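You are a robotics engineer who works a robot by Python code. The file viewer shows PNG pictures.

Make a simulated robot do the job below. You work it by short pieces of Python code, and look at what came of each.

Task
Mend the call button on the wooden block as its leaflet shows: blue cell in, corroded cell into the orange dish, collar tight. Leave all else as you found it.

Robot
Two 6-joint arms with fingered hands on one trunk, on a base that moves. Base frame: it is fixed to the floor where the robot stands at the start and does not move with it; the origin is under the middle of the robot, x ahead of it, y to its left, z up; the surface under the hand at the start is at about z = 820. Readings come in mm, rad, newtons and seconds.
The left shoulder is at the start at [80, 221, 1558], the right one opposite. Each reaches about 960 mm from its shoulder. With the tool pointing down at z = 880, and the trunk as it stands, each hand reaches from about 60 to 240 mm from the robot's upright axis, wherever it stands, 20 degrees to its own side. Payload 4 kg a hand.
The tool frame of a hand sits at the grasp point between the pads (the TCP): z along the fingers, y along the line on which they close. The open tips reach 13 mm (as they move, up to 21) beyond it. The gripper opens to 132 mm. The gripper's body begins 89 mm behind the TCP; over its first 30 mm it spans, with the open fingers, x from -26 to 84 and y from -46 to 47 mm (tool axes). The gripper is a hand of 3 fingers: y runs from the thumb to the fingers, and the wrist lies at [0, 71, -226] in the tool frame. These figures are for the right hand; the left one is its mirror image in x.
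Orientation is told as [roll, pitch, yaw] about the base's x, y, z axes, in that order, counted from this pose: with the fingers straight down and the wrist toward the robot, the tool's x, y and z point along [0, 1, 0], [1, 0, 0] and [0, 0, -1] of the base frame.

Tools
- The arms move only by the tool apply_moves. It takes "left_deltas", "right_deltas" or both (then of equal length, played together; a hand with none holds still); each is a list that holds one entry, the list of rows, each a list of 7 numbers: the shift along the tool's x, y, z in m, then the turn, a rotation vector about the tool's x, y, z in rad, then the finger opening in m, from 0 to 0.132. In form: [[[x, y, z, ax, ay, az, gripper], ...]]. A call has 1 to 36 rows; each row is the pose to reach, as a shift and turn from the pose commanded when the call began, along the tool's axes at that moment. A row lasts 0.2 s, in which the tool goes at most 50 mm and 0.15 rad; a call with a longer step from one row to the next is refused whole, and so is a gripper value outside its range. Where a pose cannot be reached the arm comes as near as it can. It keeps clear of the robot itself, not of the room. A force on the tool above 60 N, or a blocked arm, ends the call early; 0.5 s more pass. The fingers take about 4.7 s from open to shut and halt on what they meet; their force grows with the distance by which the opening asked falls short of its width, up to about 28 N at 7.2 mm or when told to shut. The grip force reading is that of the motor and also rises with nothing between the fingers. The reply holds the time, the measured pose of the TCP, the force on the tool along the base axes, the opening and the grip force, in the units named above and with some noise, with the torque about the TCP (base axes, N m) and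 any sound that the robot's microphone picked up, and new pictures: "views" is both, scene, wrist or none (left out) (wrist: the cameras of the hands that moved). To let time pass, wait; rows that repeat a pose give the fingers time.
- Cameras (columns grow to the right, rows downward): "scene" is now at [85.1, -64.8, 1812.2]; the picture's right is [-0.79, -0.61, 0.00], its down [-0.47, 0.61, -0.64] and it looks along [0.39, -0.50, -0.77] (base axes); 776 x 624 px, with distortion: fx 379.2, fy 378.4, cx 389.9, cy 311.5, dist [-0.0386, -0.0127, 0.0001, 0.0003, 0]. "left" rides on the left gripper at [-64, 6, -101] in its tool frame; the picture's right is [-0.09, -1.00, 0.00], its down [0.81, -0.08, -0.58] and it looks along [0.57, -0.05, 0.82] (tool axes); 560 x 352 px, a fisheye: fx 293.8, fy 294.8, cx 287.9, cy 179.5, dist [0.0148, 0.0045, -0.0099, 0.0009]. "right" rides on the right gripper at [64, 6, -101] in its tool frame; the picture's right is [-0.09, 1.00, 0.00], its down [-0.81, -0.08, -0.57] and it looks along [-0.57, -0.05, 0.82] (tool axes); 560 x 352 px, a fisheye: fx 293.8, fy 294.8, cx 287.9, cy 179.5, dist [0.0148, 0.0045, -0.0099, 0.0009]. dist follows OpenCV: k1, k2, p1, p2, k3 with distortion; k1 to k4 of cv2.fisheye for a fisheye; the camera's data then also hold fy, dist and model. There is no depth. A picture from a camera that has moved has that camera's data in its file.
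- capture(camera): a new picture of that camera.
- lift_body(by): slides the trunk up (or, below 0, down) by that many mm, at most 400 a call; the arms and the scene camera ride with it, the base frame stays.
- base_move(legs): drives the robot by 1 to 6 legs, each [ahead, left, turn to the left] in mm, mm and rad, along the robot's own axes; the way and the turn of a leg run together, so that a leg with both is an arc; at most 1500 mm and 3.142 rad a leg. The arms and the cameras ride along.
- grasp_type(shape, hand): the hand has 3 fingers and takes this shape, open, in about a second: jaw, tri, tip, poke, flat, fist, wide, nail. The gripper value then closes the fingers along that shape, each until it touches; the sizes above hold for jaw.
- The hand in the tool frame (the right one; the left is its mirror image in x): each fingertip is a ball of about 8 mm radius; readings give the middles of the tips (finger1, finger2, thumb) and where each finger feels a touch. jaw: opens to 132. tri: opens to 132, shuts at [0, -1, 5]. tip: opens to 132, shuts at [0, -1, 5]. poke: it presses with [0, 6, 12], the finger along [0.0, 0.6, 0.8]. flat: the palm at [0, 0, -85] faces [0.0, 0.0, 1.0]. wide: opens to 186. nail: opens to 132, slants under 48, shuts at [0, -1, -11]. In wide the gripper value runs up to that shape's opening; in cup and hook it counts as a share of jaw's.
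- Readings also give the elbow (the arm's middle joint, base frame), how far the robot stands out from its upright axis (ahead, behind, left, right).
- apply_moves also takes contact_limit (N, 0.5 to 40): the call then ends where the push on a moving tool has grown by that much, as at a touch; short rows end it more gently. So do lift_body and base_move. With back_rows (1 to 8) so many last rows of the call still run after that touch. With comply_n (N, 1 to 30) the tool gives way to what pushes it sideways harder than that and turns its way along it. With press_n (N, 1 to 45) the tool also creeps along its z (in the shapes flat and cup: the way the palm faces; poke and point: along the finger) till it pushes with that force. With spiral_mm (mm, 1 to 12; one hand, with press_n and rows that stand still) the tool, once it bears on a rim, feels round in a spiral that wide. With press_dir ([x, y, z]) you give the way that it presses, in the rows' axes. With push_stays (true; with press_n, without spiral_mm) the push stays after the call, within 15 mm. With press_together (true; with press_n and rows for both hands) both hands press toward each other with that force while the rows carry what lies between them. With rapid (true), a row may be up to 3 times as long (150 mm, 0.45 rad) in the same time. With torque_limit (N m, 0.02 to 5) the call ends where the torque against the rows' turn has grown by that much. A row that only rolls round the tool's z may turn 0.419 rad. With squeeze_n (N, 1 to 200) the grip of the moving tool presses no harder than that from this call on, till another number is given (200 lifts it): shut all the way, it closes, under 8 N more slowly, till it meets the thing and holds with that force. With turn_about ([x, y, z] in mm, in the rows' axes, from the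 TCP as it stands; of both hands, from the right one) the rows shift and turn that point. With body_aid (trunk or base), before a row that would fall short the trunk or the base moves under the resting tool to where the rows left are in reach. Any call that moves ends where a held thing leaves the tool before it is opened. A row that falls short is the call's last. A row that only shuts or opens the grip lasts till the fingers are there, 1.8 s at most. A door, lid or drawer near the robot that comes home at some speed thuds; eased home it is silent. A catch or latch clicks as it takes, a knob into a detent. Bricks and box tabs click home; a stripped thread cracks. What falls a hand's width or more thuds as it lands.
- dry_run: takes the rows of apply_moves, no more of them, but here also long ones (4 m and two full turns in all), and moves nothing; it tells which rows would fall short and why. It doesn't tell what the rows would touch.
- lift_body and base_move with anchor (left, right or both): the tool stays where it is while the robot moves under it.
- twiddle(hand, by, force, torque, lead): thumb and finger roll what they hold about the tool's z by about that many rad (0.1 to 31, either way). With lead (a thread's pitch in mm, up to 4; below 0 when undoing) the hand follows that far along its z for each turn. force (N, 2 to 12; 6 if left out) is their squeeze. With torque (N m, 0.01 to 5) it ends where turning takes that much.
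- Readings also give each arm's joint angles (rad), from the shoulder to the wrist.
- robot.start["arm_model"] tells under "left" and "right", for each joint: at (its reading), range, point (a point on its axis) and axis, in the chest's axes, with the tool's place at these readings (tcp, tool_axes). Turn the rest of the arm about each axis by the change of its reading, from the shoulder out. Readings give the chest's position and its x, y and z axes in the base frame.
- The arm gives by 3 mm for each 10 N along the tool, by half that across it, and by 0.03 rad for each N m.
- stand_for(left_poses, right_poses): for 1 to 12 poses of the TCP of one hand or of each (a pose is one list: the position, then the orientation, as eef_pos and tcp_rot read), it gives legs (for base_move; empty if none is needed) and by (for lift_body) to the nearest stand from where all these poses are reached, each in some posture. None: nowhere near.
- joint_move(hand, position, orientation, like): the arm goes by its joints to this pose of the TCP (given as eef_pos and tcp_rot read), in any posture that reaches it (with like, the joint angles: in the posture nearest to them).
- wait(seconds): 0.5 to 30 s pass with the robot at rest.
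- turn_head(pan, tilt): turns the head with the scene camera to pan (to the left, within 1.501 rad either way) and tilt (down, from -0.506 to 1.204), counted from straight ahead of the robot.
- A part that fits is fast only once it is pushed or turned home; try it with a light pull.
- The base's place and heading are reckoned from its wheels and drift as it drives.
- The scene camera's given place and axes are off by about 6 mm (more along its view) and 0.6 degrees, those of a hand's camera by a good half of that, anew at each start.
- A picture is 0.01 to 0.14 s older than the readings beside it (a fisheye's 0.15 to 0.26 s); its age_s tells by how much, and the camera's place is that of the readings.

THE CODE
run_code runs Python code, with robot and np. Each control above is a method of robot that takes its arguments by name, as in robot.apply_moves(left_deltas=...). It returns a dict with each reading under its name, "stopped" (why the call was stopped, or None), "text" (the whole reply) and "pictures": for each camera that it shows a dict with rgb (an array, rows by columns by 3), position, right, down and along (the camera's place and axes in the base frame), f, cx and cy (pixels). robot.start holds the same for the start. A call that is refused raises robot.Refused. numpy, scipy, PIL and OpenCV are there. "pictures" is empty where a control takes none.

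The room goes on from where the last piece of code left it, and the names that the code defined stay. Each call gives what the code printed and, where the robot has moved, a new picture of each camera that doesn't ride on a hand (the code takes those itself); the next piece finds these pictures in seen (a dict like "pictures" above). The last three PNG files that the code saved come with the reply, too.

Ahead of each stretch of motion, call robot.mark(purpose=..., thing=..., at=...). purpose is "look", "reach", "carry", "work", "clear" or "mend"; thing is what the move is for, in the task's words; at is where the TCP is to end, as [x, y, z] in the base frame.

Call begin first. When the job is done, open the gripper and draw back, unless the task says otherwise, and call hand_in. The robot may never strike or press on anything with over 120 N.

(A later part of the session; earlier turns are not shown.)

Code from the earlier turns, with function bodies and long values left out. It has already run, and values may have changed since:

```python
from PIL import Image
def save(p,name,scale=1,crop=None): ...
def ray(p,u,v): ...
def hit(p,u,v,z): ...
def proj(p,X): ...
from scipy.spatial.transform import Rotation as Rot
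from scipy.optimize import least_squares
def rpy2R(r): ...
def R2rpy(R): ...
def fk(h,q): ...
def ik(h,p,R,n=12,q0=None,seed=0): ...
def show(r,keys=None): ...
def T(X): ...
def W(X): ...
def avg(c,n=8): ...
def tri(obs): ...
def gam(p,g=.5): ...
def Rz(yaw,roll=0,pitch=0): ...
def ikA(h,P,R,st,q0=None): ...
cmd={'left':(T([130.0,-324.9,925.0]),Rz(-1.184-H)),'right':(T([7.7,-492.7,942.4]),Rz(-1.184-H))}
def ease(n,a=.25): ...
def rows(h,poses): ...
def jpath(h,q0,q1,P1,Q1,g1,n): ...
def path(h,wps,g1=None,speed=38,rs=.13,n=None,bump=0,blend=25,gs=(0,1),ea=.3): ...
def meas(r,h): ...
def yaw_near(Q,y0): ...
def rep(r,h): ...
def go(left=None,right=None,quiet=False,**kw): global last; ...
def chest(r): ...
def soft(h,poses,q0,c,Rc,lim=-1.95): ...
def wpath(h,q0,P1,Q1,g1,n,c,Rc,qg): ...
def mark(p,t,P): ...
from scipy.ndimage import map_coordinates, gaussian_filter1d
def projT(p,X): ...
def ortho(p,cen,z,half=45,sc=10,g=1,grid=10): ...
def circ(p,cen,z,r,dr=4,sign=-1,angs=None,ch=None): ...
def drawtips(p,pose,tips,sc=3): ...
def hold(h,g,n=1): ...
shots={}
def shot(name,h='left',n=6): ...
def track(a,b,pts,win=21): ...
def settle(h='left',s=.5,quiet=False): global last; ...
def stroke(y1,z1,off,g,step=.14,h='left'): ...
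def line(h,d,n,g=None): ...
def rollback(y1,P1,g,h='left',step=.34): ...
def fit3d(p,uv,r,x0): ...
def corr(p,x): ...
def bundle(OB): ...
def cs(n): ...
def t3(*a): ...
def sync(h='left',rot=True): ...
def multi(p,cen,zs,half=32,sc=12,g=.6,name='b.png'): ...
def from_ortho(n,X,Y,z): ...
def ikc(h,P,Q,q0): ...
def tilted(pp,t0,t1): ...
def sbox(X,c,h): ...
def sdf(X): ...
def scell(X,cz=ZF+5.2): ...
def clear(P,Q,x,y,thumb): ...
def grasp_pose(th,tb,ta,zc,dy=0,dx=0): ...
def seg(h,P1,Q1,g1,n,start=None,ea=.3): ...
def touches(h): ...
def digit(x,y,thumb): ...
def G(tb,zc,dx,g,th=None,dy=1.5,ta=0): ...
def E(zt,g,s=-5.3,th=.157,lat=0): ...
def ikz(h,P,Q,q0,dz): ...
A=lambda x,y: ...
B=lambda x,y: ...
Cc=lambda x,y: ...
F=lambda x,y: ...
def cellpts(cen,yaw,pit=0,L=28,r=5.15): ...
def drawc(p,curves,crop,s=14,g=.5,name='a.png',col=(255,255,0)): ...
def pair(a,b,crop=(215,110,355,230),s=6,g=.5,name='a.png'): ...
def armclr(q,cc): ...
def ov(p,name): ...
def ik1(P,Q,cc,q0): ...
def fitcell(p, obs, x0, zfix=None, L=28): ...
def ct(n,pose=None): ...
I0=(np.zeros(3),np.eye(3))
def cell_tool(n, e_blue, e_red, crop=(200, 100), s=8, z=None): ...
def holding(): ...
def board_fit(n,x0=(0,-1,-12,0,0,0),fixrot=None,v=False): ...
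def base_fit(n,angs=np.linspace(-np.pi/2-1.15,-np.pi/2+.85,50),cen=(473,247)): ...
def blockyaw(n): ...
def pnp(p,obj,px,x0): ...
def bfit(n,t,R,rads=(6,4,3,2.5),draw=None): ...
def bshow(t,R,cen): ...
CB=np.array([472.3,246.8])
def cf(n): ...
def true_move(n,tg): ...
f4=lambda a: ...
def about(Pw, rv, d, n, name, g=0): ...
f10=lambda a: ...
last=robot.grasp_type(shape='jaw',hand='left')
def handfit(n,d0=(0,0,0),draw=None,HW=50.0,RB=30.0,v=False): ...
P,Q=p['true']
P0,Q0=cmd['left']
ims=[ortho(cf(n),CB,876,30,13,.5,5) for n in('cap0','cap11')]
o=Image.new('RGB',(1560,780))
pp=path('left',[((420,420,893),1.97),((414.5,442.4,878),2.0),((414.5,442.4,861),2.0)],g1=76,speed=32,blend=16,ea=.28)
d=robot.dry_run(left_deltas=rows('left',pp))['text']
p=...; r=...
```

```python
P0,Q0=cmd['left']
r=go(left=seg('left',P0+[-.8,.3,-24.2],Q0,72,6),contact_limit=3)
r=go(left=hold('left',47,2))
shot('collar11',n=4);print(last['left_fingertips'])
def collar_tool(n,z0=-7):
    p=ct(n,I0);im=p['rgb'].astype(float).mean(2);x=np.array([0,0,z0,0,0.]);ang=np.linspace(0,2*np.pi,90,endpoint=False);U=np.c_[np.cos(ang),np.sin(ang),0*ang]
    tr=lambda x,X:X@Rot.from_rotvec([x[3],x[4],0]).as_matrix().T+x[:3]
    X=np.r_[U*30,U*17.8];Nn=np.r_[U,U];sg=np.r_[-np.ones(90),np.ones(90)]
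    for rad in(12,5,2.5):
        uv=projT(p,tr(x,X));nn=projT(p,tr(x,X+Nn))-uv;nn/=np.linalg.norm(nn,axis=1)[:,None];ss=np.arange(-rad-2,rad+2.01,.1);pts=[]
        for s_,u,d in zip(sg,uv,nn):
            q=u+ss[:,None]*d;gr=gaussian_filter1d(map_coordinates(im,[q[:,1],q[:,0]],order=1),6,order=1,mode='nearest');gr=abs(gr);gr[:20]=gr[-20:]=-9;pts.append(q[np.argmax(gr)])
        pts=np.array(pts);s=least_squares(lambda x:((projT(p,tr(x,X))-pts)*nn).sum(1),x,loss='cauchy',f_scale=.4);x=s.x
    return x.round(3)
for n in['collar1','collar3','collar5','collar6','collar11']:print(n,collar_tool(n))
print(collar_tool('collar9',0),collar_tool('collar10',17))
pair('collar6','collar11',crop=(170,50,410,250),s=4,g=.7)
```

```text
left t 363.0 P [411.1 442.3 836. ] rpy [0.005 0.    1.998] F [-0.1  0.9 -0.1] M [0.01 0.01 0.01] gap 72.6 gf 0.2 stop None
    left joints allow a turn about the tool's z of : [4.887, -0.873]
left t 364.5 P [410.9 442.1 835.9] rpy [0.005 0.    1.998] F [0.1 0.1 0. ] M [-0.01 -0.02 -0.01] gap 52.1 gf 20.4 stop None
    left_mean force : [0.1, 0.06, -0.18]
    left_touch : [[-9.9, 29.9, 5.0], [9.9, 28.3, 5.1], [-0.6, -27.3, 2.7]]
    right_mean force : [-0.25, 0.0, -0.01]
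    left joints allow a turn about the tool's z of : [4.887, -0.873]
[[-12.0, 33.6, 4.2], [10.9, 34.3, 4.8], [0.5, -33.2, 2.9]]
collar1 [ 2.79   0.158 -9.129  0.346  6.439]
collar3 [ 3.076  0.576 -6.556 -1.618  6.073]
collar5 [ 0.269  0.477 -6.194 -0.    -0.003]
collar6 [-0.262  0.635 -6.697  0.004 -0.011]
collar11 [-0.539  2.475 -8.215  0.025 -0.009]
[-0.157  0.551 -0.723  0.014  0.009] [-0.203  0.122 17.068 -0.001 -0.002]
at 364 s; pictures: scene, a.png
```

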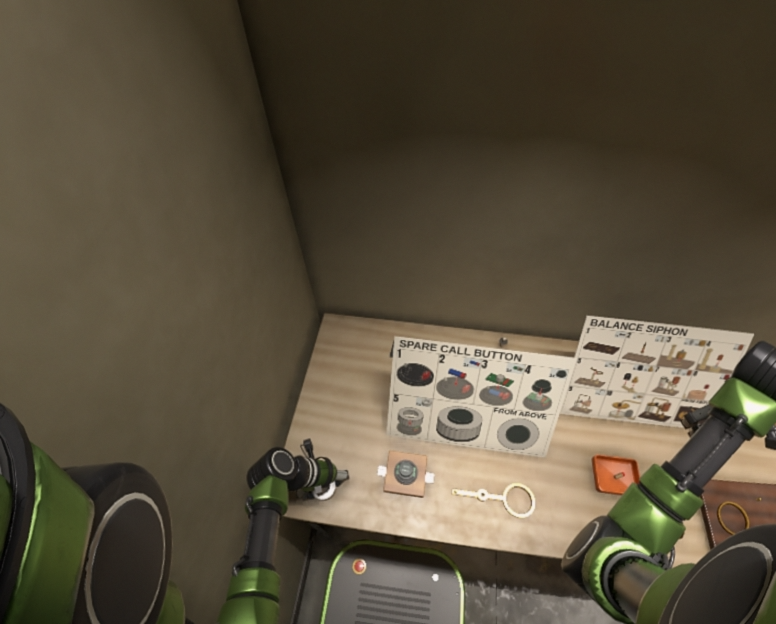

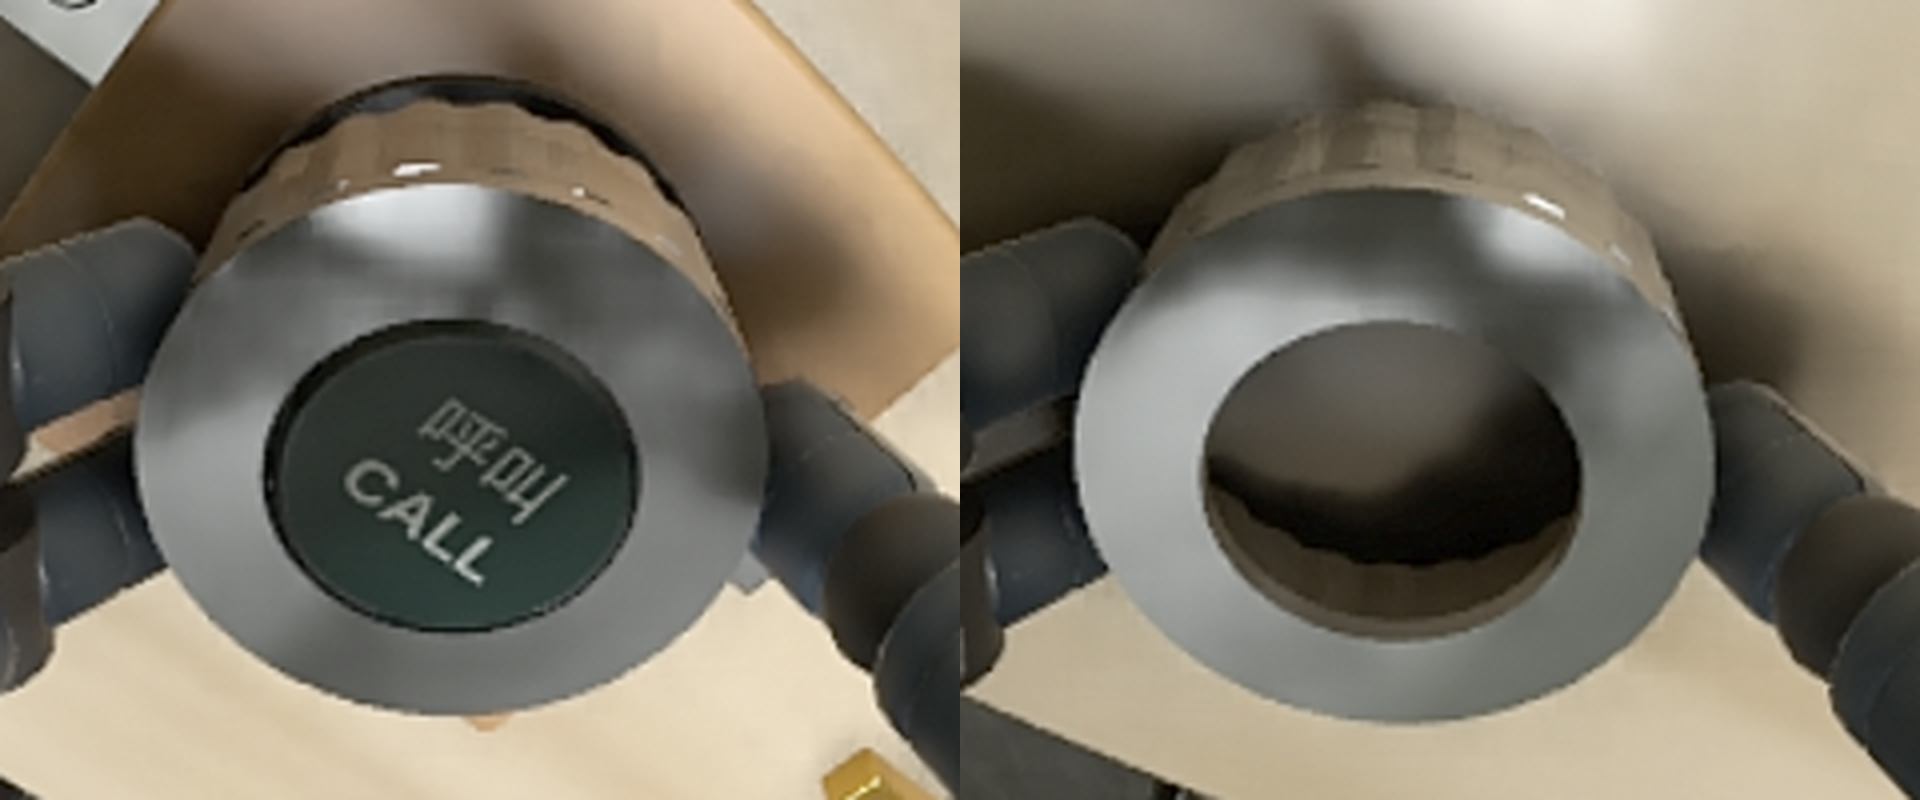

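```python
mark('carry','collar',(473.5,245,869))
P0=cmd['left'][0];Y0=2.2;tg=np.r_[CB+[.3,.4],0]-Rz(Y0)@[-.4,2.2,0]
pp=path('left',[(P0+[0,-3,28],2.0),((432,378,900),2.06),((tg[0]-1,tg[1]+5,910),Y0),((tg[0],tg[1],899),Y0)],speed=30,blend=14,ea=.25)
print([p[0].round().tolist() for p in pp]);d=robot.dry_run(left_deltas=rows('left',pp))['text'];print(d)
def collar_state(n,z0=-8):
    handfit(n,v=True,draw='c.png');P,Q=shots[n]['true'];x=collar_tool(n,z0);a=Q@Rot.from_rotvec([x[3],x[4],0]).as_matrix()[:,2]
    top=P+Q@x[:3];print('tool',x,'TCP',P.round(2),'top',(top-np.r_[CB,0]).round(2),'bottom',(top+25*a-np.r_[CB,0]).round(2));return top,a
if d.startswith('every'):
    r=go(left=pp)
    settle('left');shot('collar12');collar_state('collar12')
    collar_state('collar6',-7);collar_state('collar5',-7);handfit('collar12',draw='c.png')
```

```text
[[414.0, 442.0, 844.0], [414.0, 438.0, 861.0], [420.0, 419.0, 876.0], [427.0, 395.0, 890.0], [435.0, 370.0, 900.0], [443.0, 343.0, 903.0], [452.0, 316.0, 905.0], [460.0, 288.0, 907.0], [469.0, 262.0, 909.0], [473.0, 249.0, 904.0], [474.0, 245.0, 899.0]]
every row is in reach
left fingertips at the last pose, as now bent (base frame): [[434.0, -323.0, 894.0], [413.0, -310.0, 894.0], [388.0, -373.0, 896.0]]
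left t 367.2 P [472.8 245.9 898.6] rpy [ 0.004 -0.009  2.201] F [ 0.6  0.1 -0.8] M [ 0.01  0.02 -0.04] gap 52.1 gf 19.6 stop None
    left_touch : [[-9.5, 29.2, 4.7], [9.0, 28.3, 4.6], [0.3, -27.9, 3.3]]
    left joints allow a turn about the tool's z of : [2.094, -0.175]
rest left [473.  246.1 898.5] [ 0.004 -0.009  2.2  ] Fm [ 0.4 -0.4  0.1] M [ 0.06  0.02 -0.01] gap 52.1 gf 19.8 [[-12.0, 33.6, 4.2], [10.9, 34.3, 4.8], [0.5, -33.2, 2.9]] [('left_touch', [[-8.9, 28.9, 5.1], [9.4, 29.7, 5.1], [-0.5, -26.7, 3.2]])]
collar12 d [-0.96 -0.33  0.02] [(0, 37, -0.25), (1, 10, 0.32), (2, 28, -0.27), (3, 21, 0.36), (4, 59, 0.35)]
tool [-0.37   2.233 -7.795  0.024 -0.009] TCP [472.   245.73 898.52] top [ -1.25   0.92 906.33] bottom [ -0.92   0.69 881.34]
collar6 d [-0.55 -1.58  0.36] [(0, 38, -0.23), (2, 19, -0.07), (3, 10, 0.15), (4, 16, 0.38)]
tool [-0.262  0.635 -6.697  0.004 -0.011] TCP [472.18 245.77 869.46] top [ -0.31  -0.33 876.16] bottom [  0.08  -0.36 851.16]
collar5 d [-2.08 -0.02 -0.47] [(0, 34, 1.43), (1, 3, -0.01), (2, 18, 0.03), (3, 12, 0.04), (4, 6, 1.34)]
tool [ 0.269  0.477 -6.194 -0.    -0.003] TCP [472.33 246.43 867.33] top [ -0.48  -0.11 873.52] bottom [ -0.37  -0.21 848.52]
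at 368 s; pictures: scene, c.png
```

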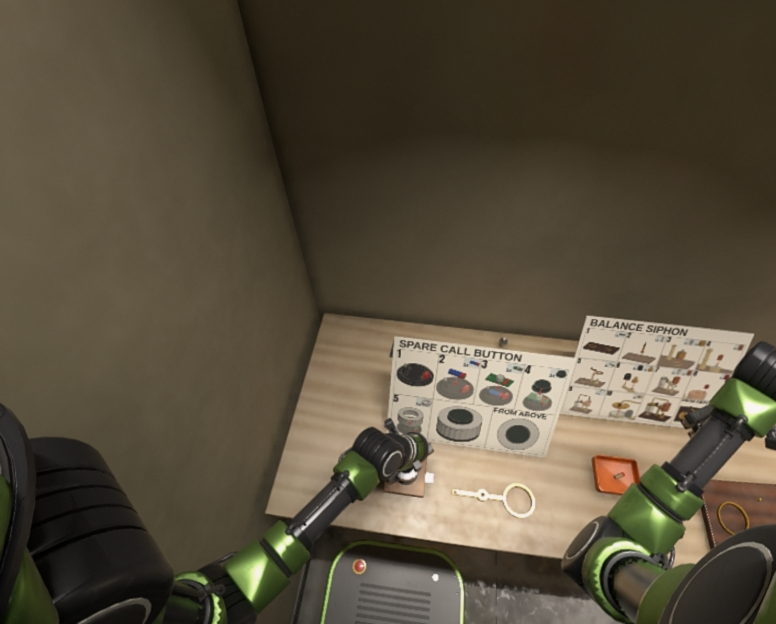

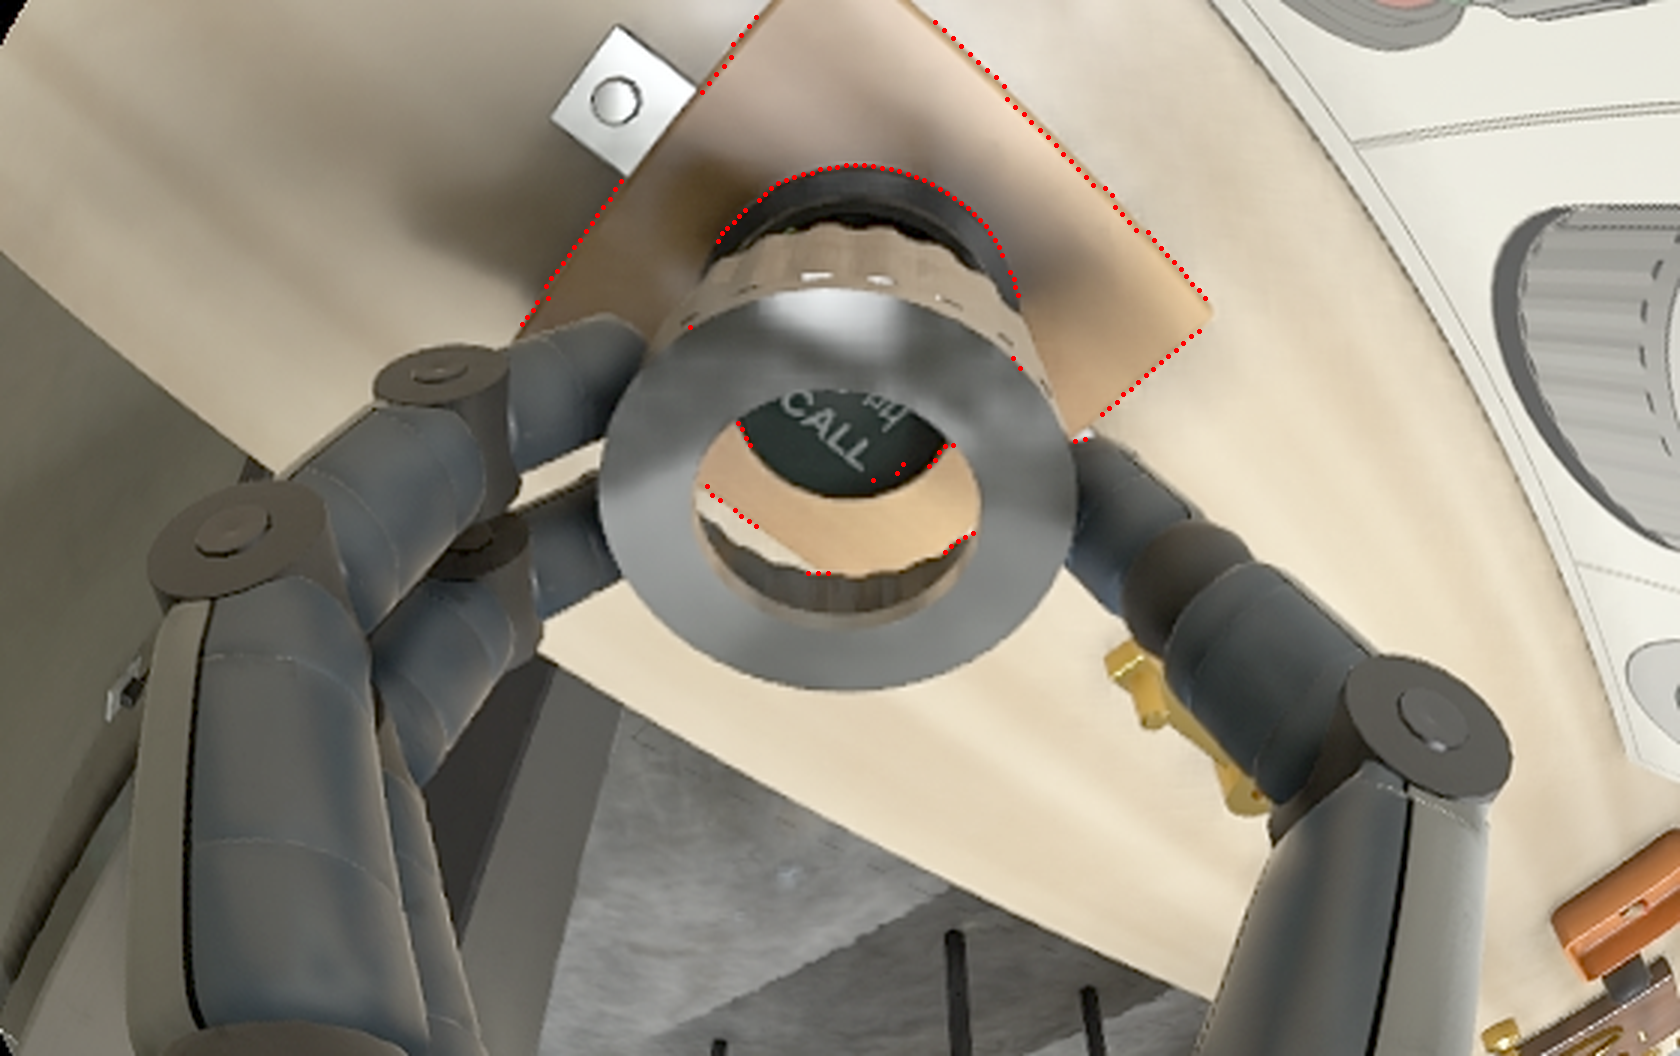

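```python
settle('left'); shot('fit0'); top,a=collar_state('fit0'); print(a)
print(list(shots.keys())[-60:])
pair('collar6','fit0',crop=(120,20,460,340),s=2,g=.6)
for n in ['collar0','collar1','collar2','collar3','collar4','collar5','collar6']:
    if n in shots:
        P,Q=shots[n]['pose']; print(n,P.round(1),R2rpy(Q).round(2))
```

```text
rest left [472.8 246.1 898.6] [ 0.004 -0.009  2.2  ] Fm [-0.   0.  -0.1] M [ 0.01 -0.   -0.03] gap 52.1 gf 19.5 [[-12.0, 33.6, 4.2], [10.9, 34.3, 4.8], [0.5, -33.2, 2.9]] [('left_touch', [[-7.9, 29.2, 4.8], [9.2, 28.6, 4.3], [-0.4, -26.5, 2.5]])]
fit0 d [-0.75 -0.24  0.12] [(0, 37, -0.39), (1, 12, 0.25), (2, 28, -0.28), (3, 22, 0.39), (4, 57, 0.27)]
tool [-0.368  2.234 -7.739  0.024 -0.007] TCP [472.03 245.9  898.72] top [ -1.22   1.08 906.48] bottom [ -0.94   0.83 881.48]
[ 0.011 -0.01  -1.   ]
['dish0', 'dish1', 'dish2', 'blue0', 'blue1', 'blue2', 'blue3', 'blue4', 'blue5', 'blue6', 'blue7', 'blue8', 'blue9', 'blue10', 'blue11', 'blue12', 'blue13', 'blue14', 'blue15', 'blue16', 'blue17', 'blue18', 'blue19', 'blue20', 'blue21', 'blue22', 'blue23', 'blue24', 'blue25', 'blue26', 'blue27', 'blue28', 'board13', 'board14', 'board15', 'board16', 'board17', 'board18', 'board19', 'board20', 'board21', 'board22', 'board23', 'board24', 'board25', 'board26', 'board27', 'board28', 'board29', 'cap5', 'cap6', 'cap7', 'cap8', 'cap9', 'cap10', 'cap11', 'collar10', 'collar11', 'collar12', 'fit0']
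collar0 [474.6 250.8 864.7] [-0.01 -0.   -3.  ]
collar1 [474.6 250.6 864.3] [ 0. -0. -3.]
collar2 [472.5 248.  864. ] [-0.   -0.01 -1.55]
collar3 [477.5 249.5 865.8] [-0.01  0.01  2.2 ]
collar4 [477.6 249.5 865.7] [-0.01  0.01  2.2 ]
collar5 [474.4 246.4 867.8] [0.   0.01 2.2 ]
collar6 [472.7 247.3 869.1] [-0.    0.01  2.2 ]
at 368 s; pictures: scene, c.png, a.png
```

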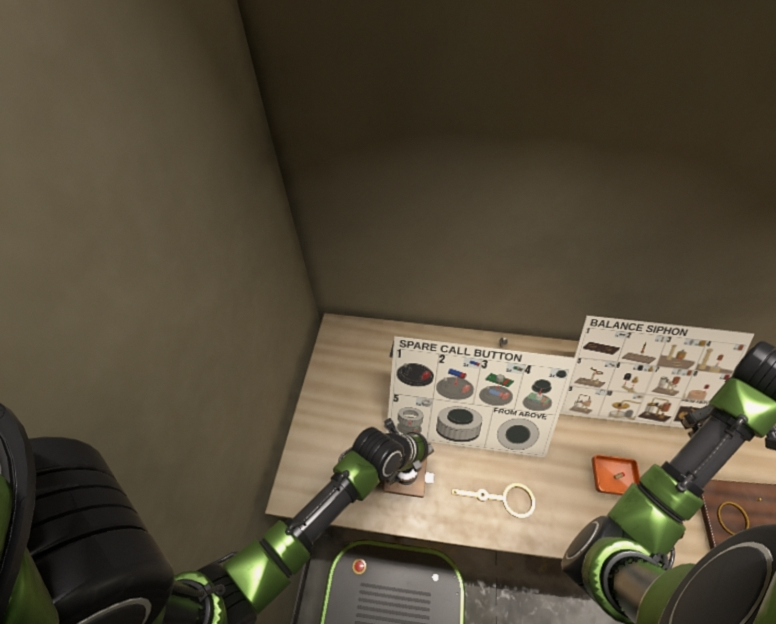

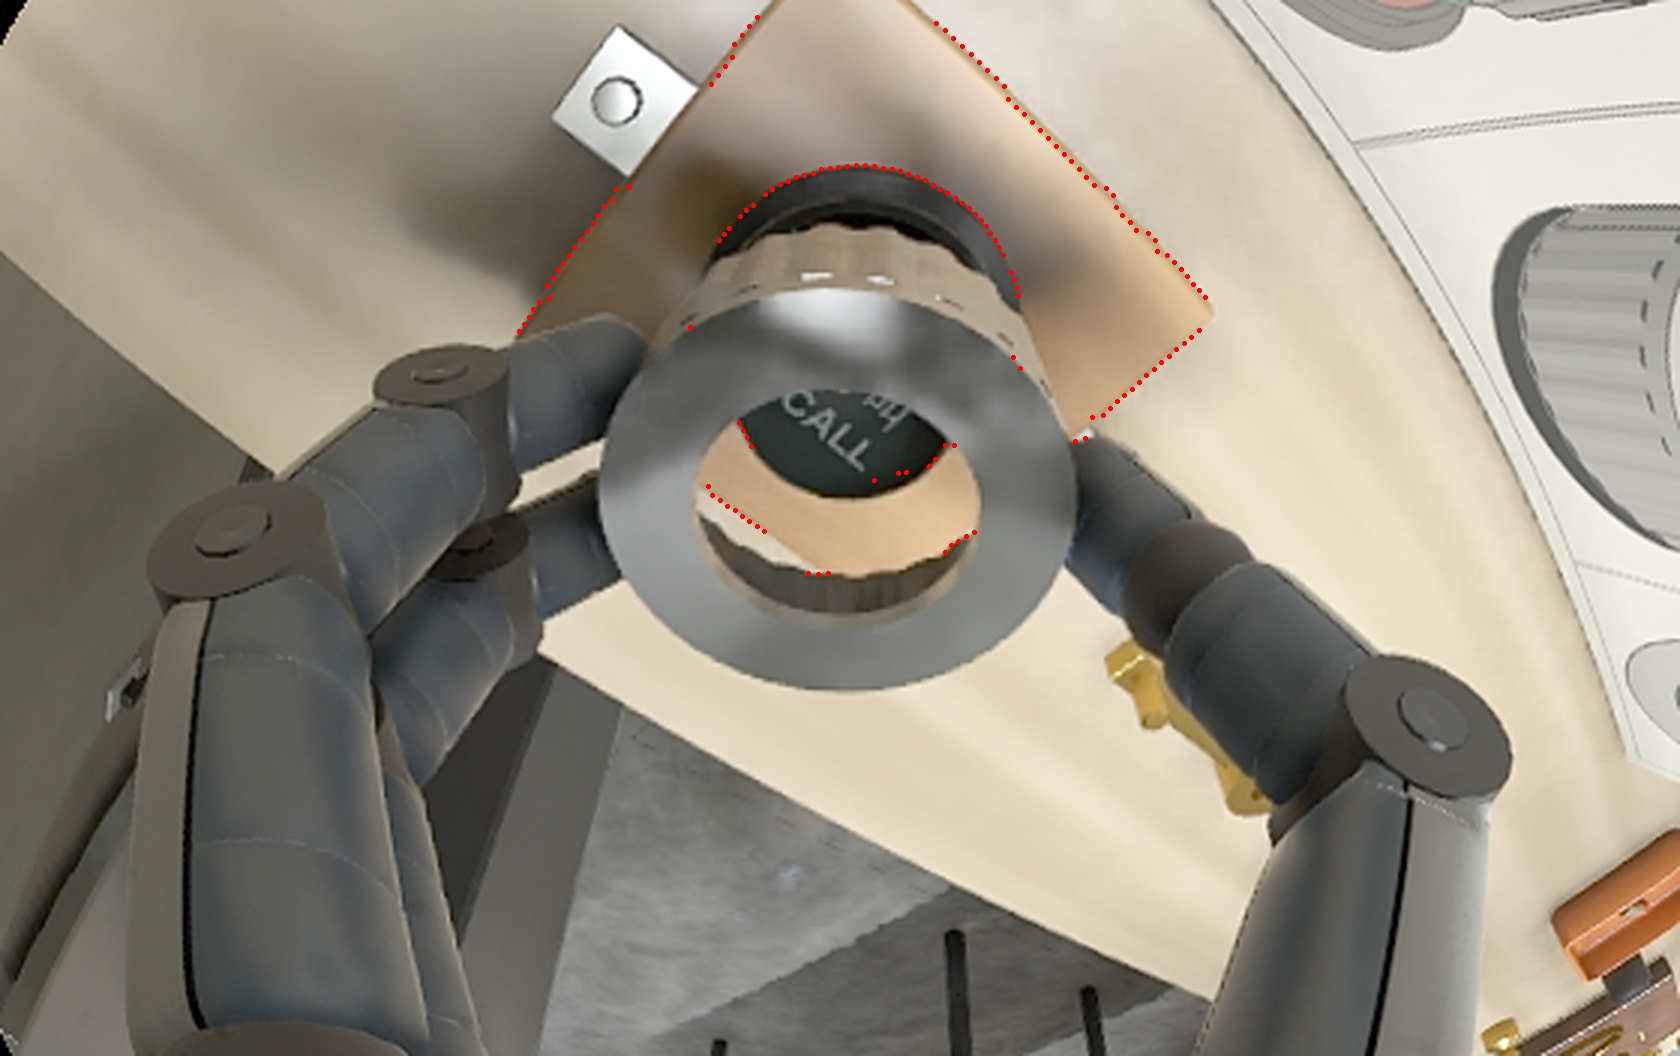

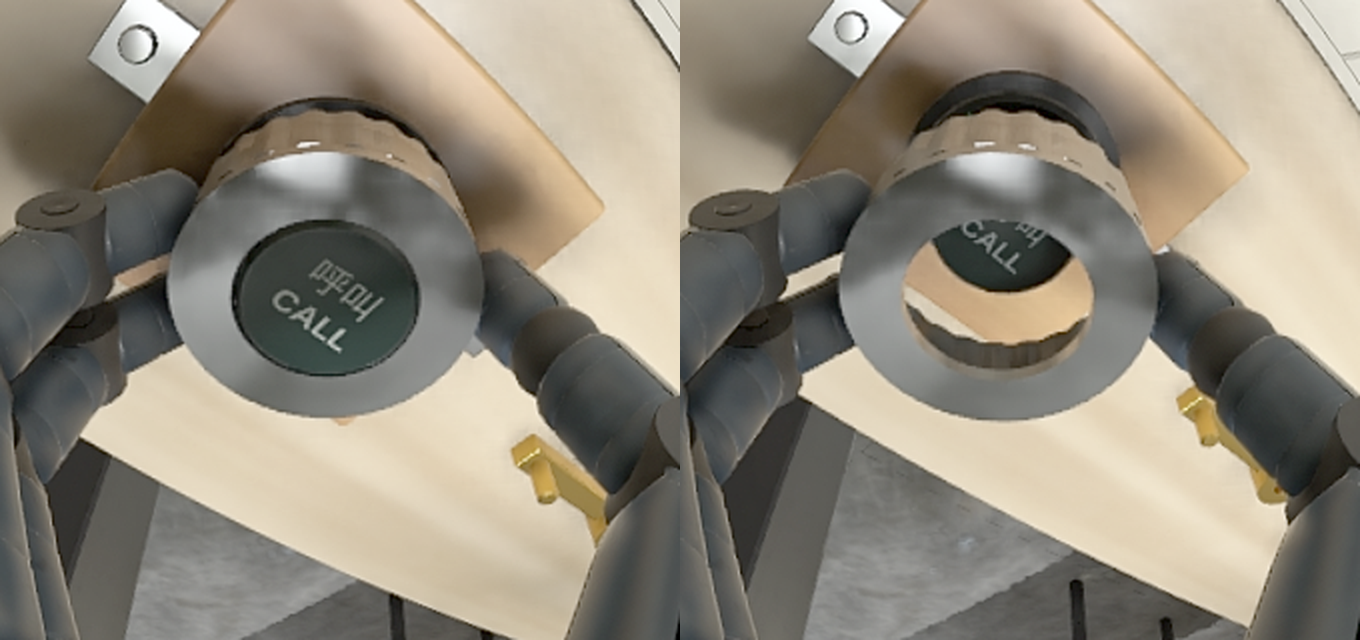

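```python
rv=np.cross(a,[0,0,-1.])*0.7
mid=top+12.5*a
d=np.r_[CB+np.array([-.15,-.15])-mid[:2],-2.0]
ps=about(mid,rv,d,2,'fit0',47)
ps+=seg('left',ps[-1][0]+[0,0,-15.5],ps[-1][1],47,5,start=ps[-1])
mark('carry','collar',ps[-1][0]+[0,0,-13])
r=go(left=ps,contact_limit=3)
settle('left'); shot('fit1'); top,a=collar_state('fit1'); print(a)
pair('collar6','fit1',crop=(120,20,460,340),s=2,g=.6)
```

```text
left t 370.1 P [473.3 244.1 880.2] rpy [ 0.004 -0.009  2.2  ] F [-1.1 -0.5  0.1] M [-0.01 -0.01  0.01] gap 52.1 gf 19.8 stop None
    left_touch : [[-8.3, 28.9, 5.1], [9.0, 29.0, 5.3], [-0.2, -26.3, 2.4]]
    left joints allow a turn about the tool's z of : [2.269, -0.175]
rest left [473.5 244.1 880.2] [ 0.004 -0.009  2.2  ] Fm [-0.1  0.4 -0.7] M [-0.04 -0.01  0.  ] gap 52.1 gf 19.3 [[-12.0, 33.6, 4.2], [10.9, 34.3, 4.8], [0.5, -33.2, 2.9]] [('left_touch', [[-9.0, 29.2, 4.1], [8.6, 28.5, 4.7], [-0.1, -26.9, 2.8]])]
fit1 d [-0.06 -0.26 -0.55] [(0, 35, -0.13), (1, 1, 1.44), (2, 23, -0.07), (3, 13, 1.99), (4, 36, 0.35)]
tool [-0.416  2.271 -7.845  0.027 -0.006] TCP [473.41 243.87 879.65] top [  0.18  -0.89 887.51] bottom [  0.49  -1.23 862.52]
[ 0.012 -0.013 -1.   ]
at 371 s; pictures: scene, c.png, a.png
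```

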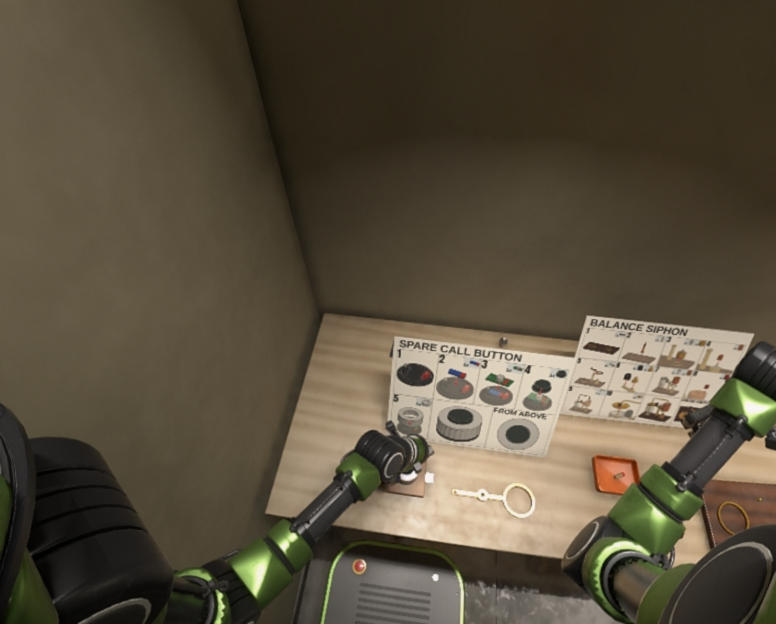

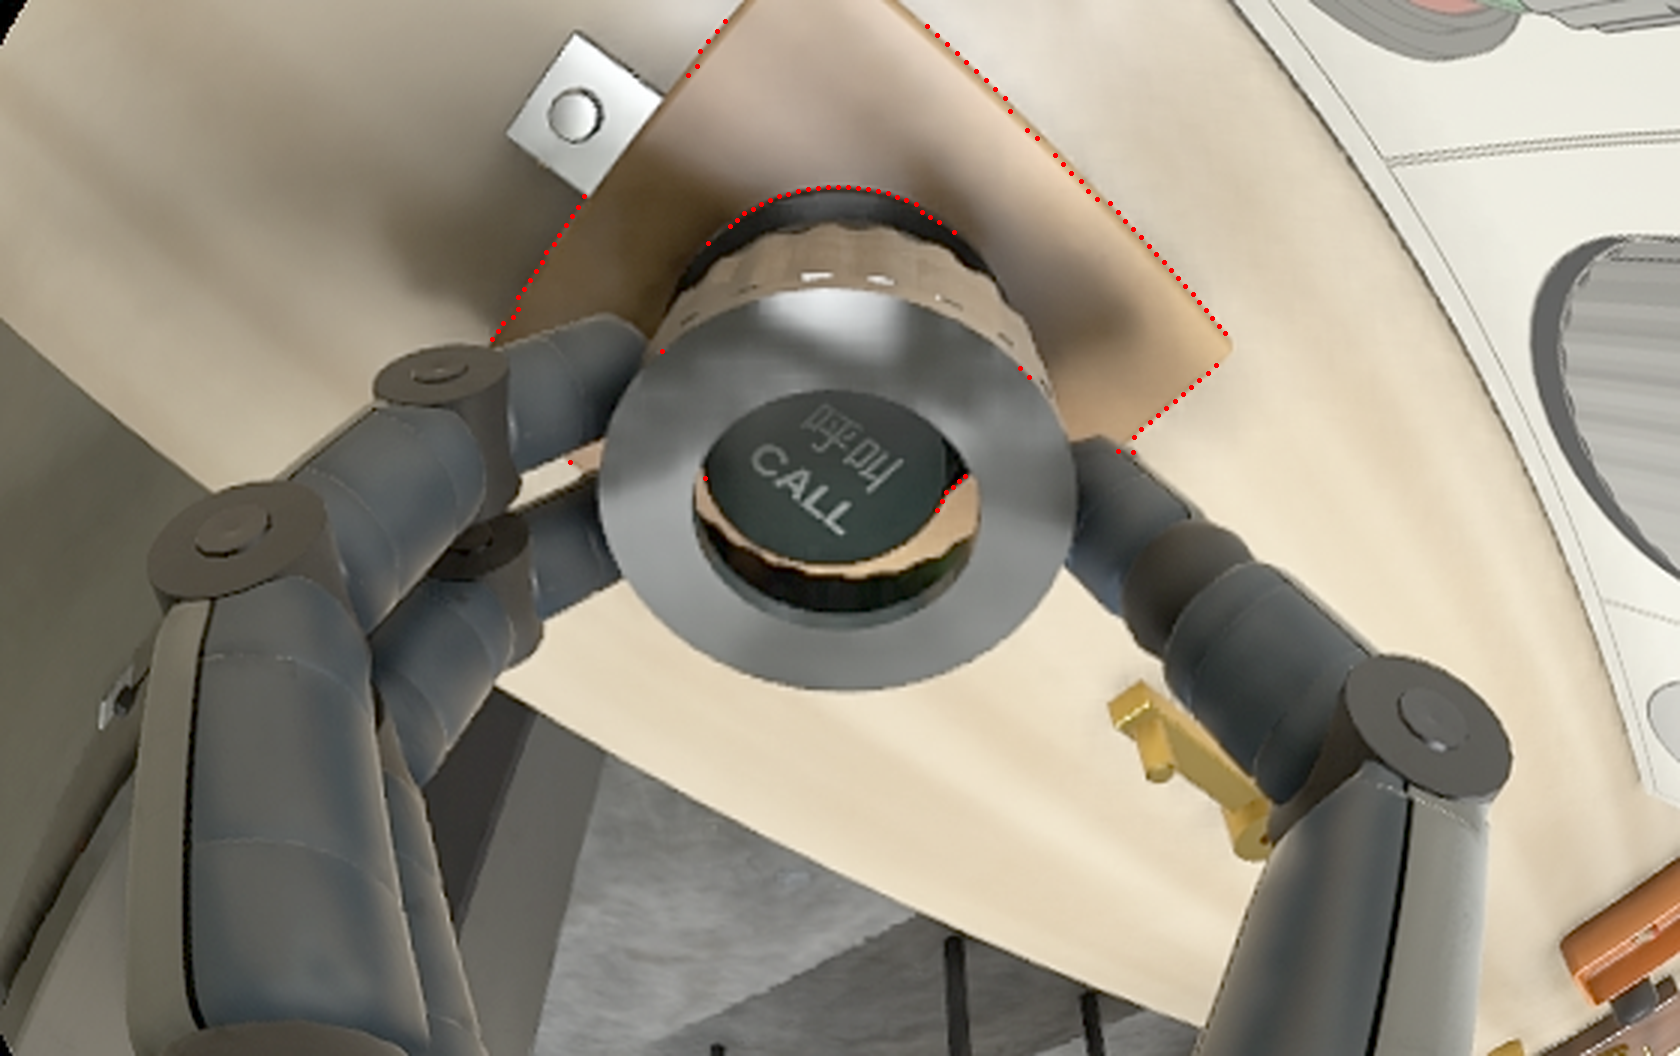

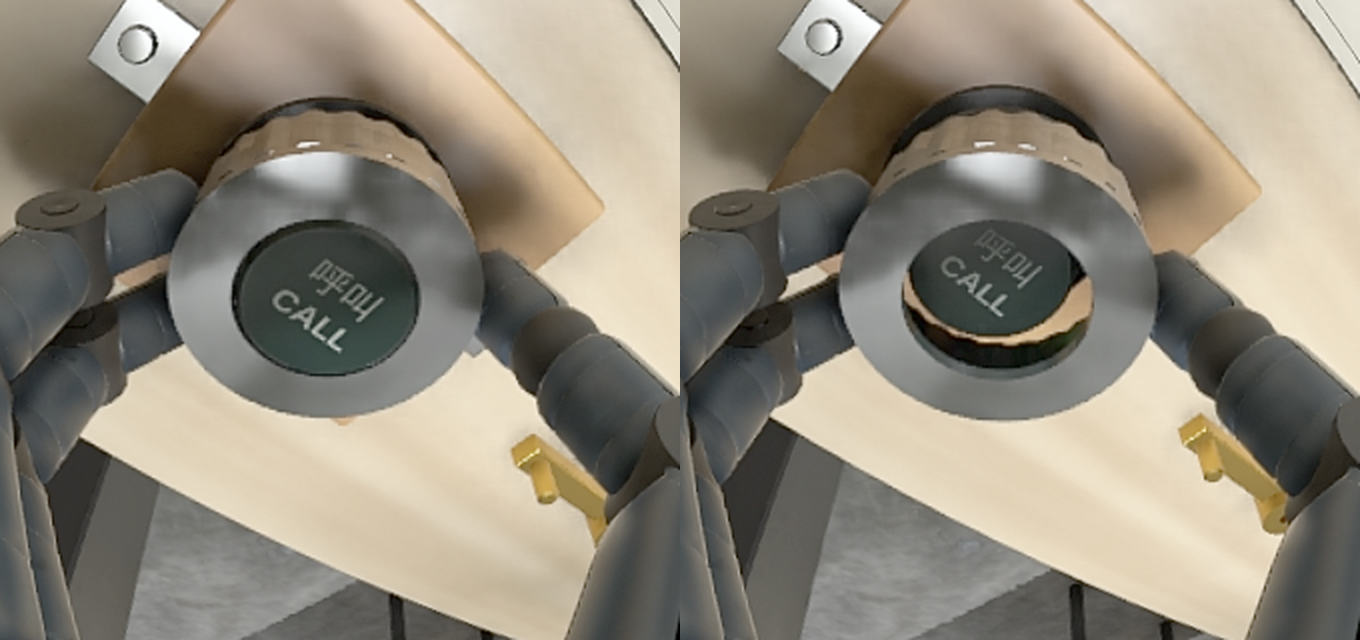

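```python
ps=line('left',[-.5,.85,-.3],1)
ps+=seg('left',ps[-1][0]+[0,0,-12.5],ps[-1][1],47,8,start=ps[-1],ea=0)
r=go(left=ps,contact_limit=3)
settle('left'); shot('fit2'); top,a=collar_state('fit2'); print(a)
pair('collar6','fit2',crop=(120,20,460,340),s=2,g=.6)
```

```text
left t 372.9 P [474.3 245.  869. ] rpy [ 0.002 -0.005  2.2  ] F [ 0.1 -0.2 -0.5] M [-0.02 -0.03 -0.03] gap 51.7 gf 19.2 stop None
    left_touch : [[-9.2, 29.3, 4.5], [9.1, 28.0, 4.4], [0.1, -27.3, 2.8]]
    left joints allow a turn about the tool's z of : [2.618, -0.175]
rest left [474.1 244.9 868.9] [ 0.004 -0.009  2.199] Fm [-0.  -0.4 -0.5] M [ 0.01 -0.   -0.01] gap 51.7 gf 18.7 [[-12.0, 33.6, 4.2], [12.3, 33.2, 5.5], [0.8, -33.9, 3.6]] [('left_touch', [[-8.5, 29.2, 5.1], [9.4, 28.6, 4.9], [0.6, -28.2, 2.5]])]
fit2 d [-0.83 -0.78  0.33] [(0, 36, -0.04), (1, 2, -0.59), (2, 17, -0.04), (3, 10, 0.09), (4, 8, 1.51)]
tool [-0.513  1.471 -7.829  0.014 -0.009] TCP [473.3  244.16 869.23] top [  0.62  -1.19 877.07] bottom [  0.79  -1.22 852.07]
[ 0.007 -0.001 -1.   ]
at 373 s; pictures: scene, c.png, a.png
```

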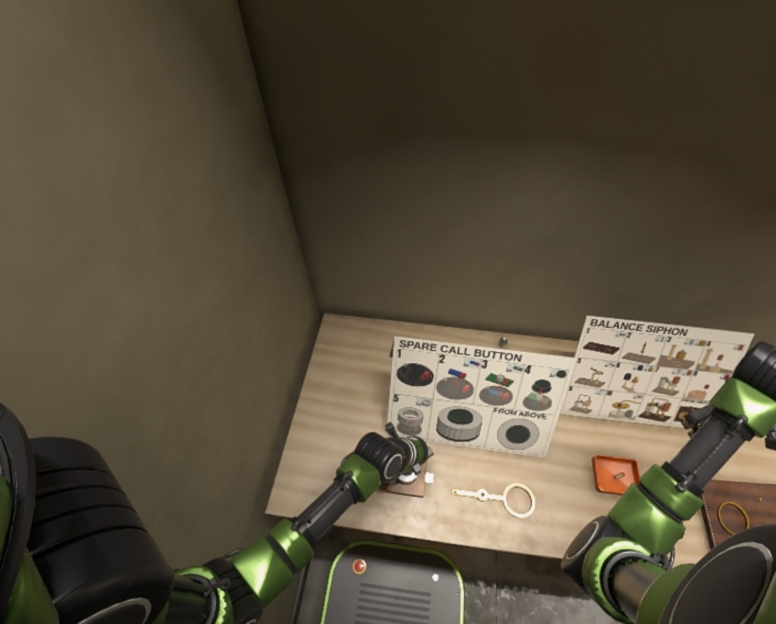

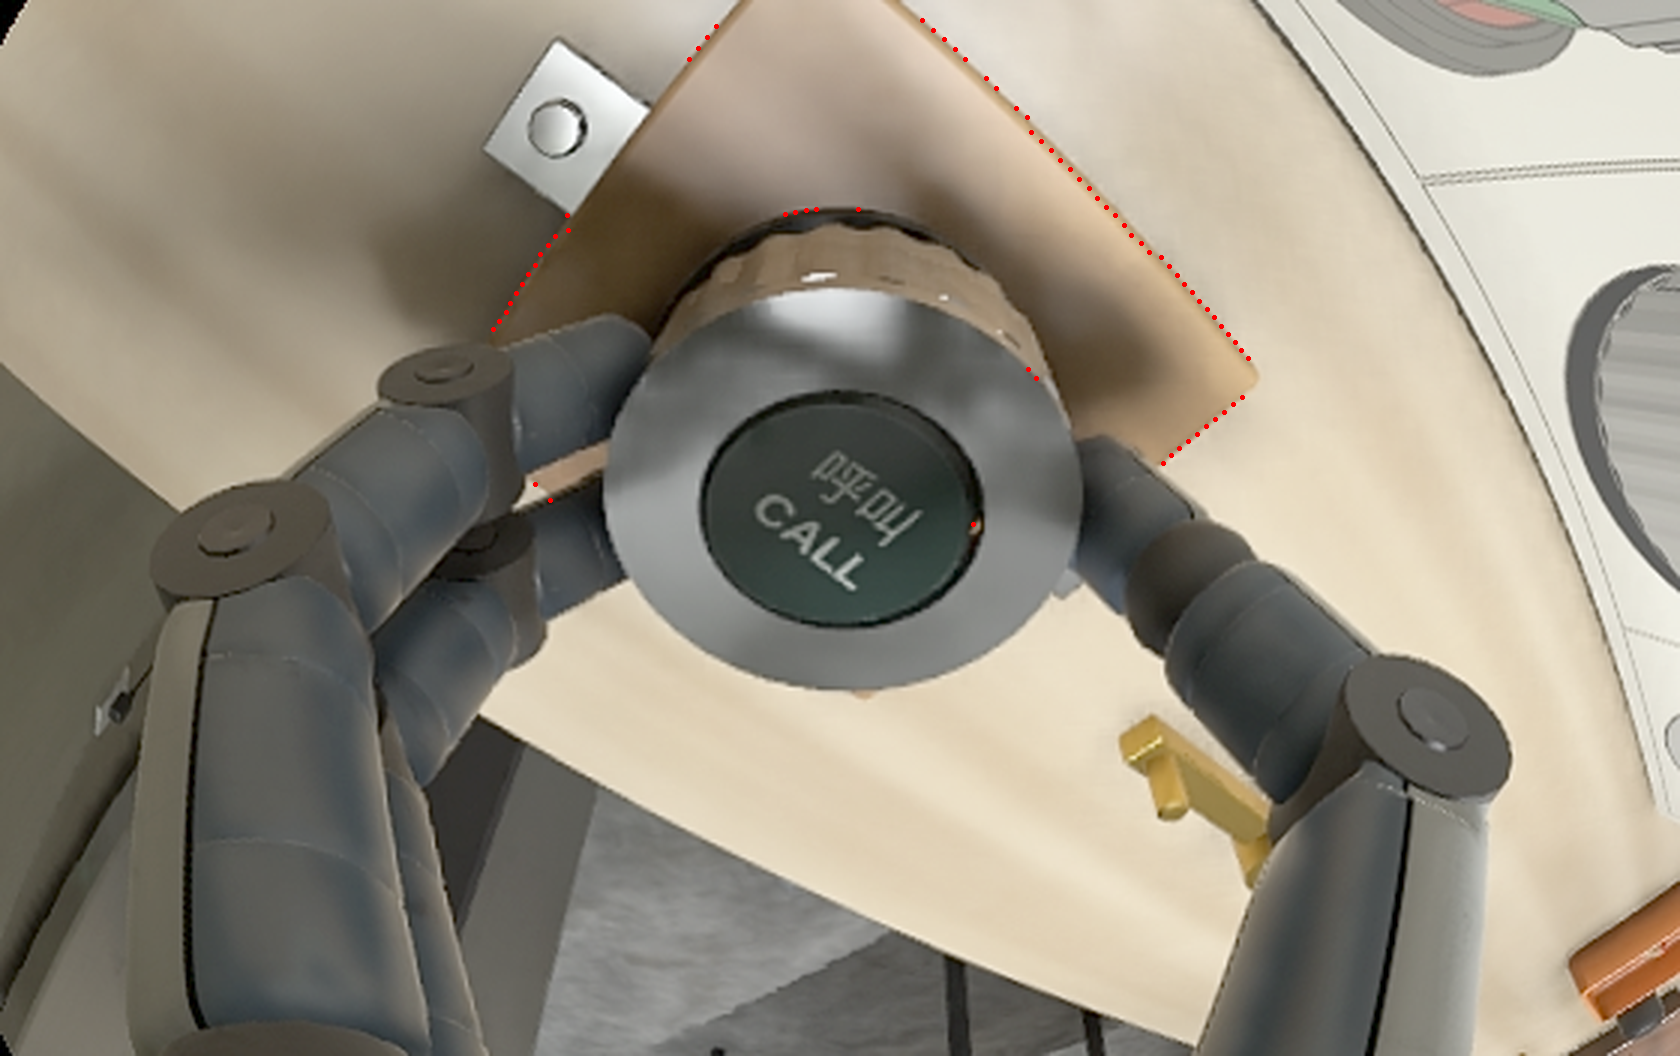

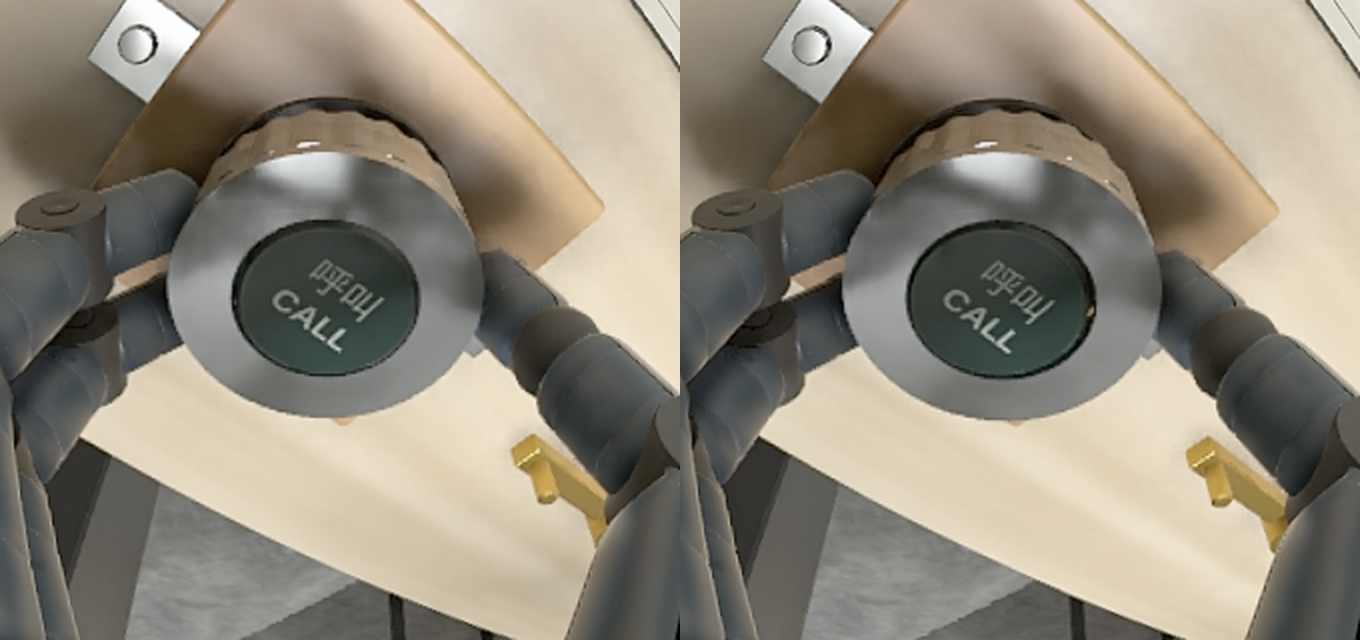

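```python
print(cmd['left'][0])
ps=line('left',[-.8,.9,-.4],1)
ps+=seg('left',ps[-1][0]+[0,0,-3.2],ps[-1][1],47,4,start=ps[-1],ea=0)
r=go(left=ps,contact_limit=3)
settle('left'); shot('fit3'); top,a=collar_state('fit3'); print(a,cmd['left'][0])
pair('collar6','fit3',crop=(120,20,460,340),s=2,g=.6)
```

```text
[474.041 244.897 868.68 ]
left t 374.8 P [472.3 245.9 868.5] rpy [ 0.004 -0.011  2.199] F [-0.8  0.9 -1.1] M [0.02 0.04 0.01] gap 51.6 gf 18.3 stop stopped in row 4 (left hand): the force on the tool changed by as much as was asked; the commanded pose now lies on the row's line, as far along as the tool got
    left_touch : [[-8.9, 29.8, 4.9], [9.4, 28.3, 4.7], [0.0, -28.7, 3.0]]
    left joints allow a turn about the tool's z of : [5.934, -0.175]
    stopped in row 4 (left hand) : the force on the tool changed by as much as was asked; the commanded pose now lies on the row's line, as far along as the tool got
rest left [472.3 245.9 868.6] [ 0.004 -0.011  2.199] Fm [ 0.   0.5 -0.7] M [ 0.01 -0.    0.  ] gap 51.6 gf 18.0 [[-12.0, 33.6, 4.2], [12.3, 33.2, 5.5], [0.8, -33.9, 3.6]] [('left_touch', [[-9.1, 28.4, 4.9], [9.3, 27.9, 5.2], [-0.3, -28.1, 3.7]])]
fit3 d [-0.06 -0.8  -1.6 ] [(0, 37, 1.31), (1, 2, -1.28), (2, 18, -0.08), (3, 10, 0.11), (4, 11, 1.3)]
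tool [-0.534  1.399 -7.814  0.011 -0.007] TCP [472.29 245.08 867.  ] top [ -0.32  -0.33 874.83] bottom [ -0.26  -0.28 849.83]
[ 0.002  0.002 -1.   ] [472.349 245.884 868.5  ]
at 375 s; pictures: scene, c.png, a.png
```

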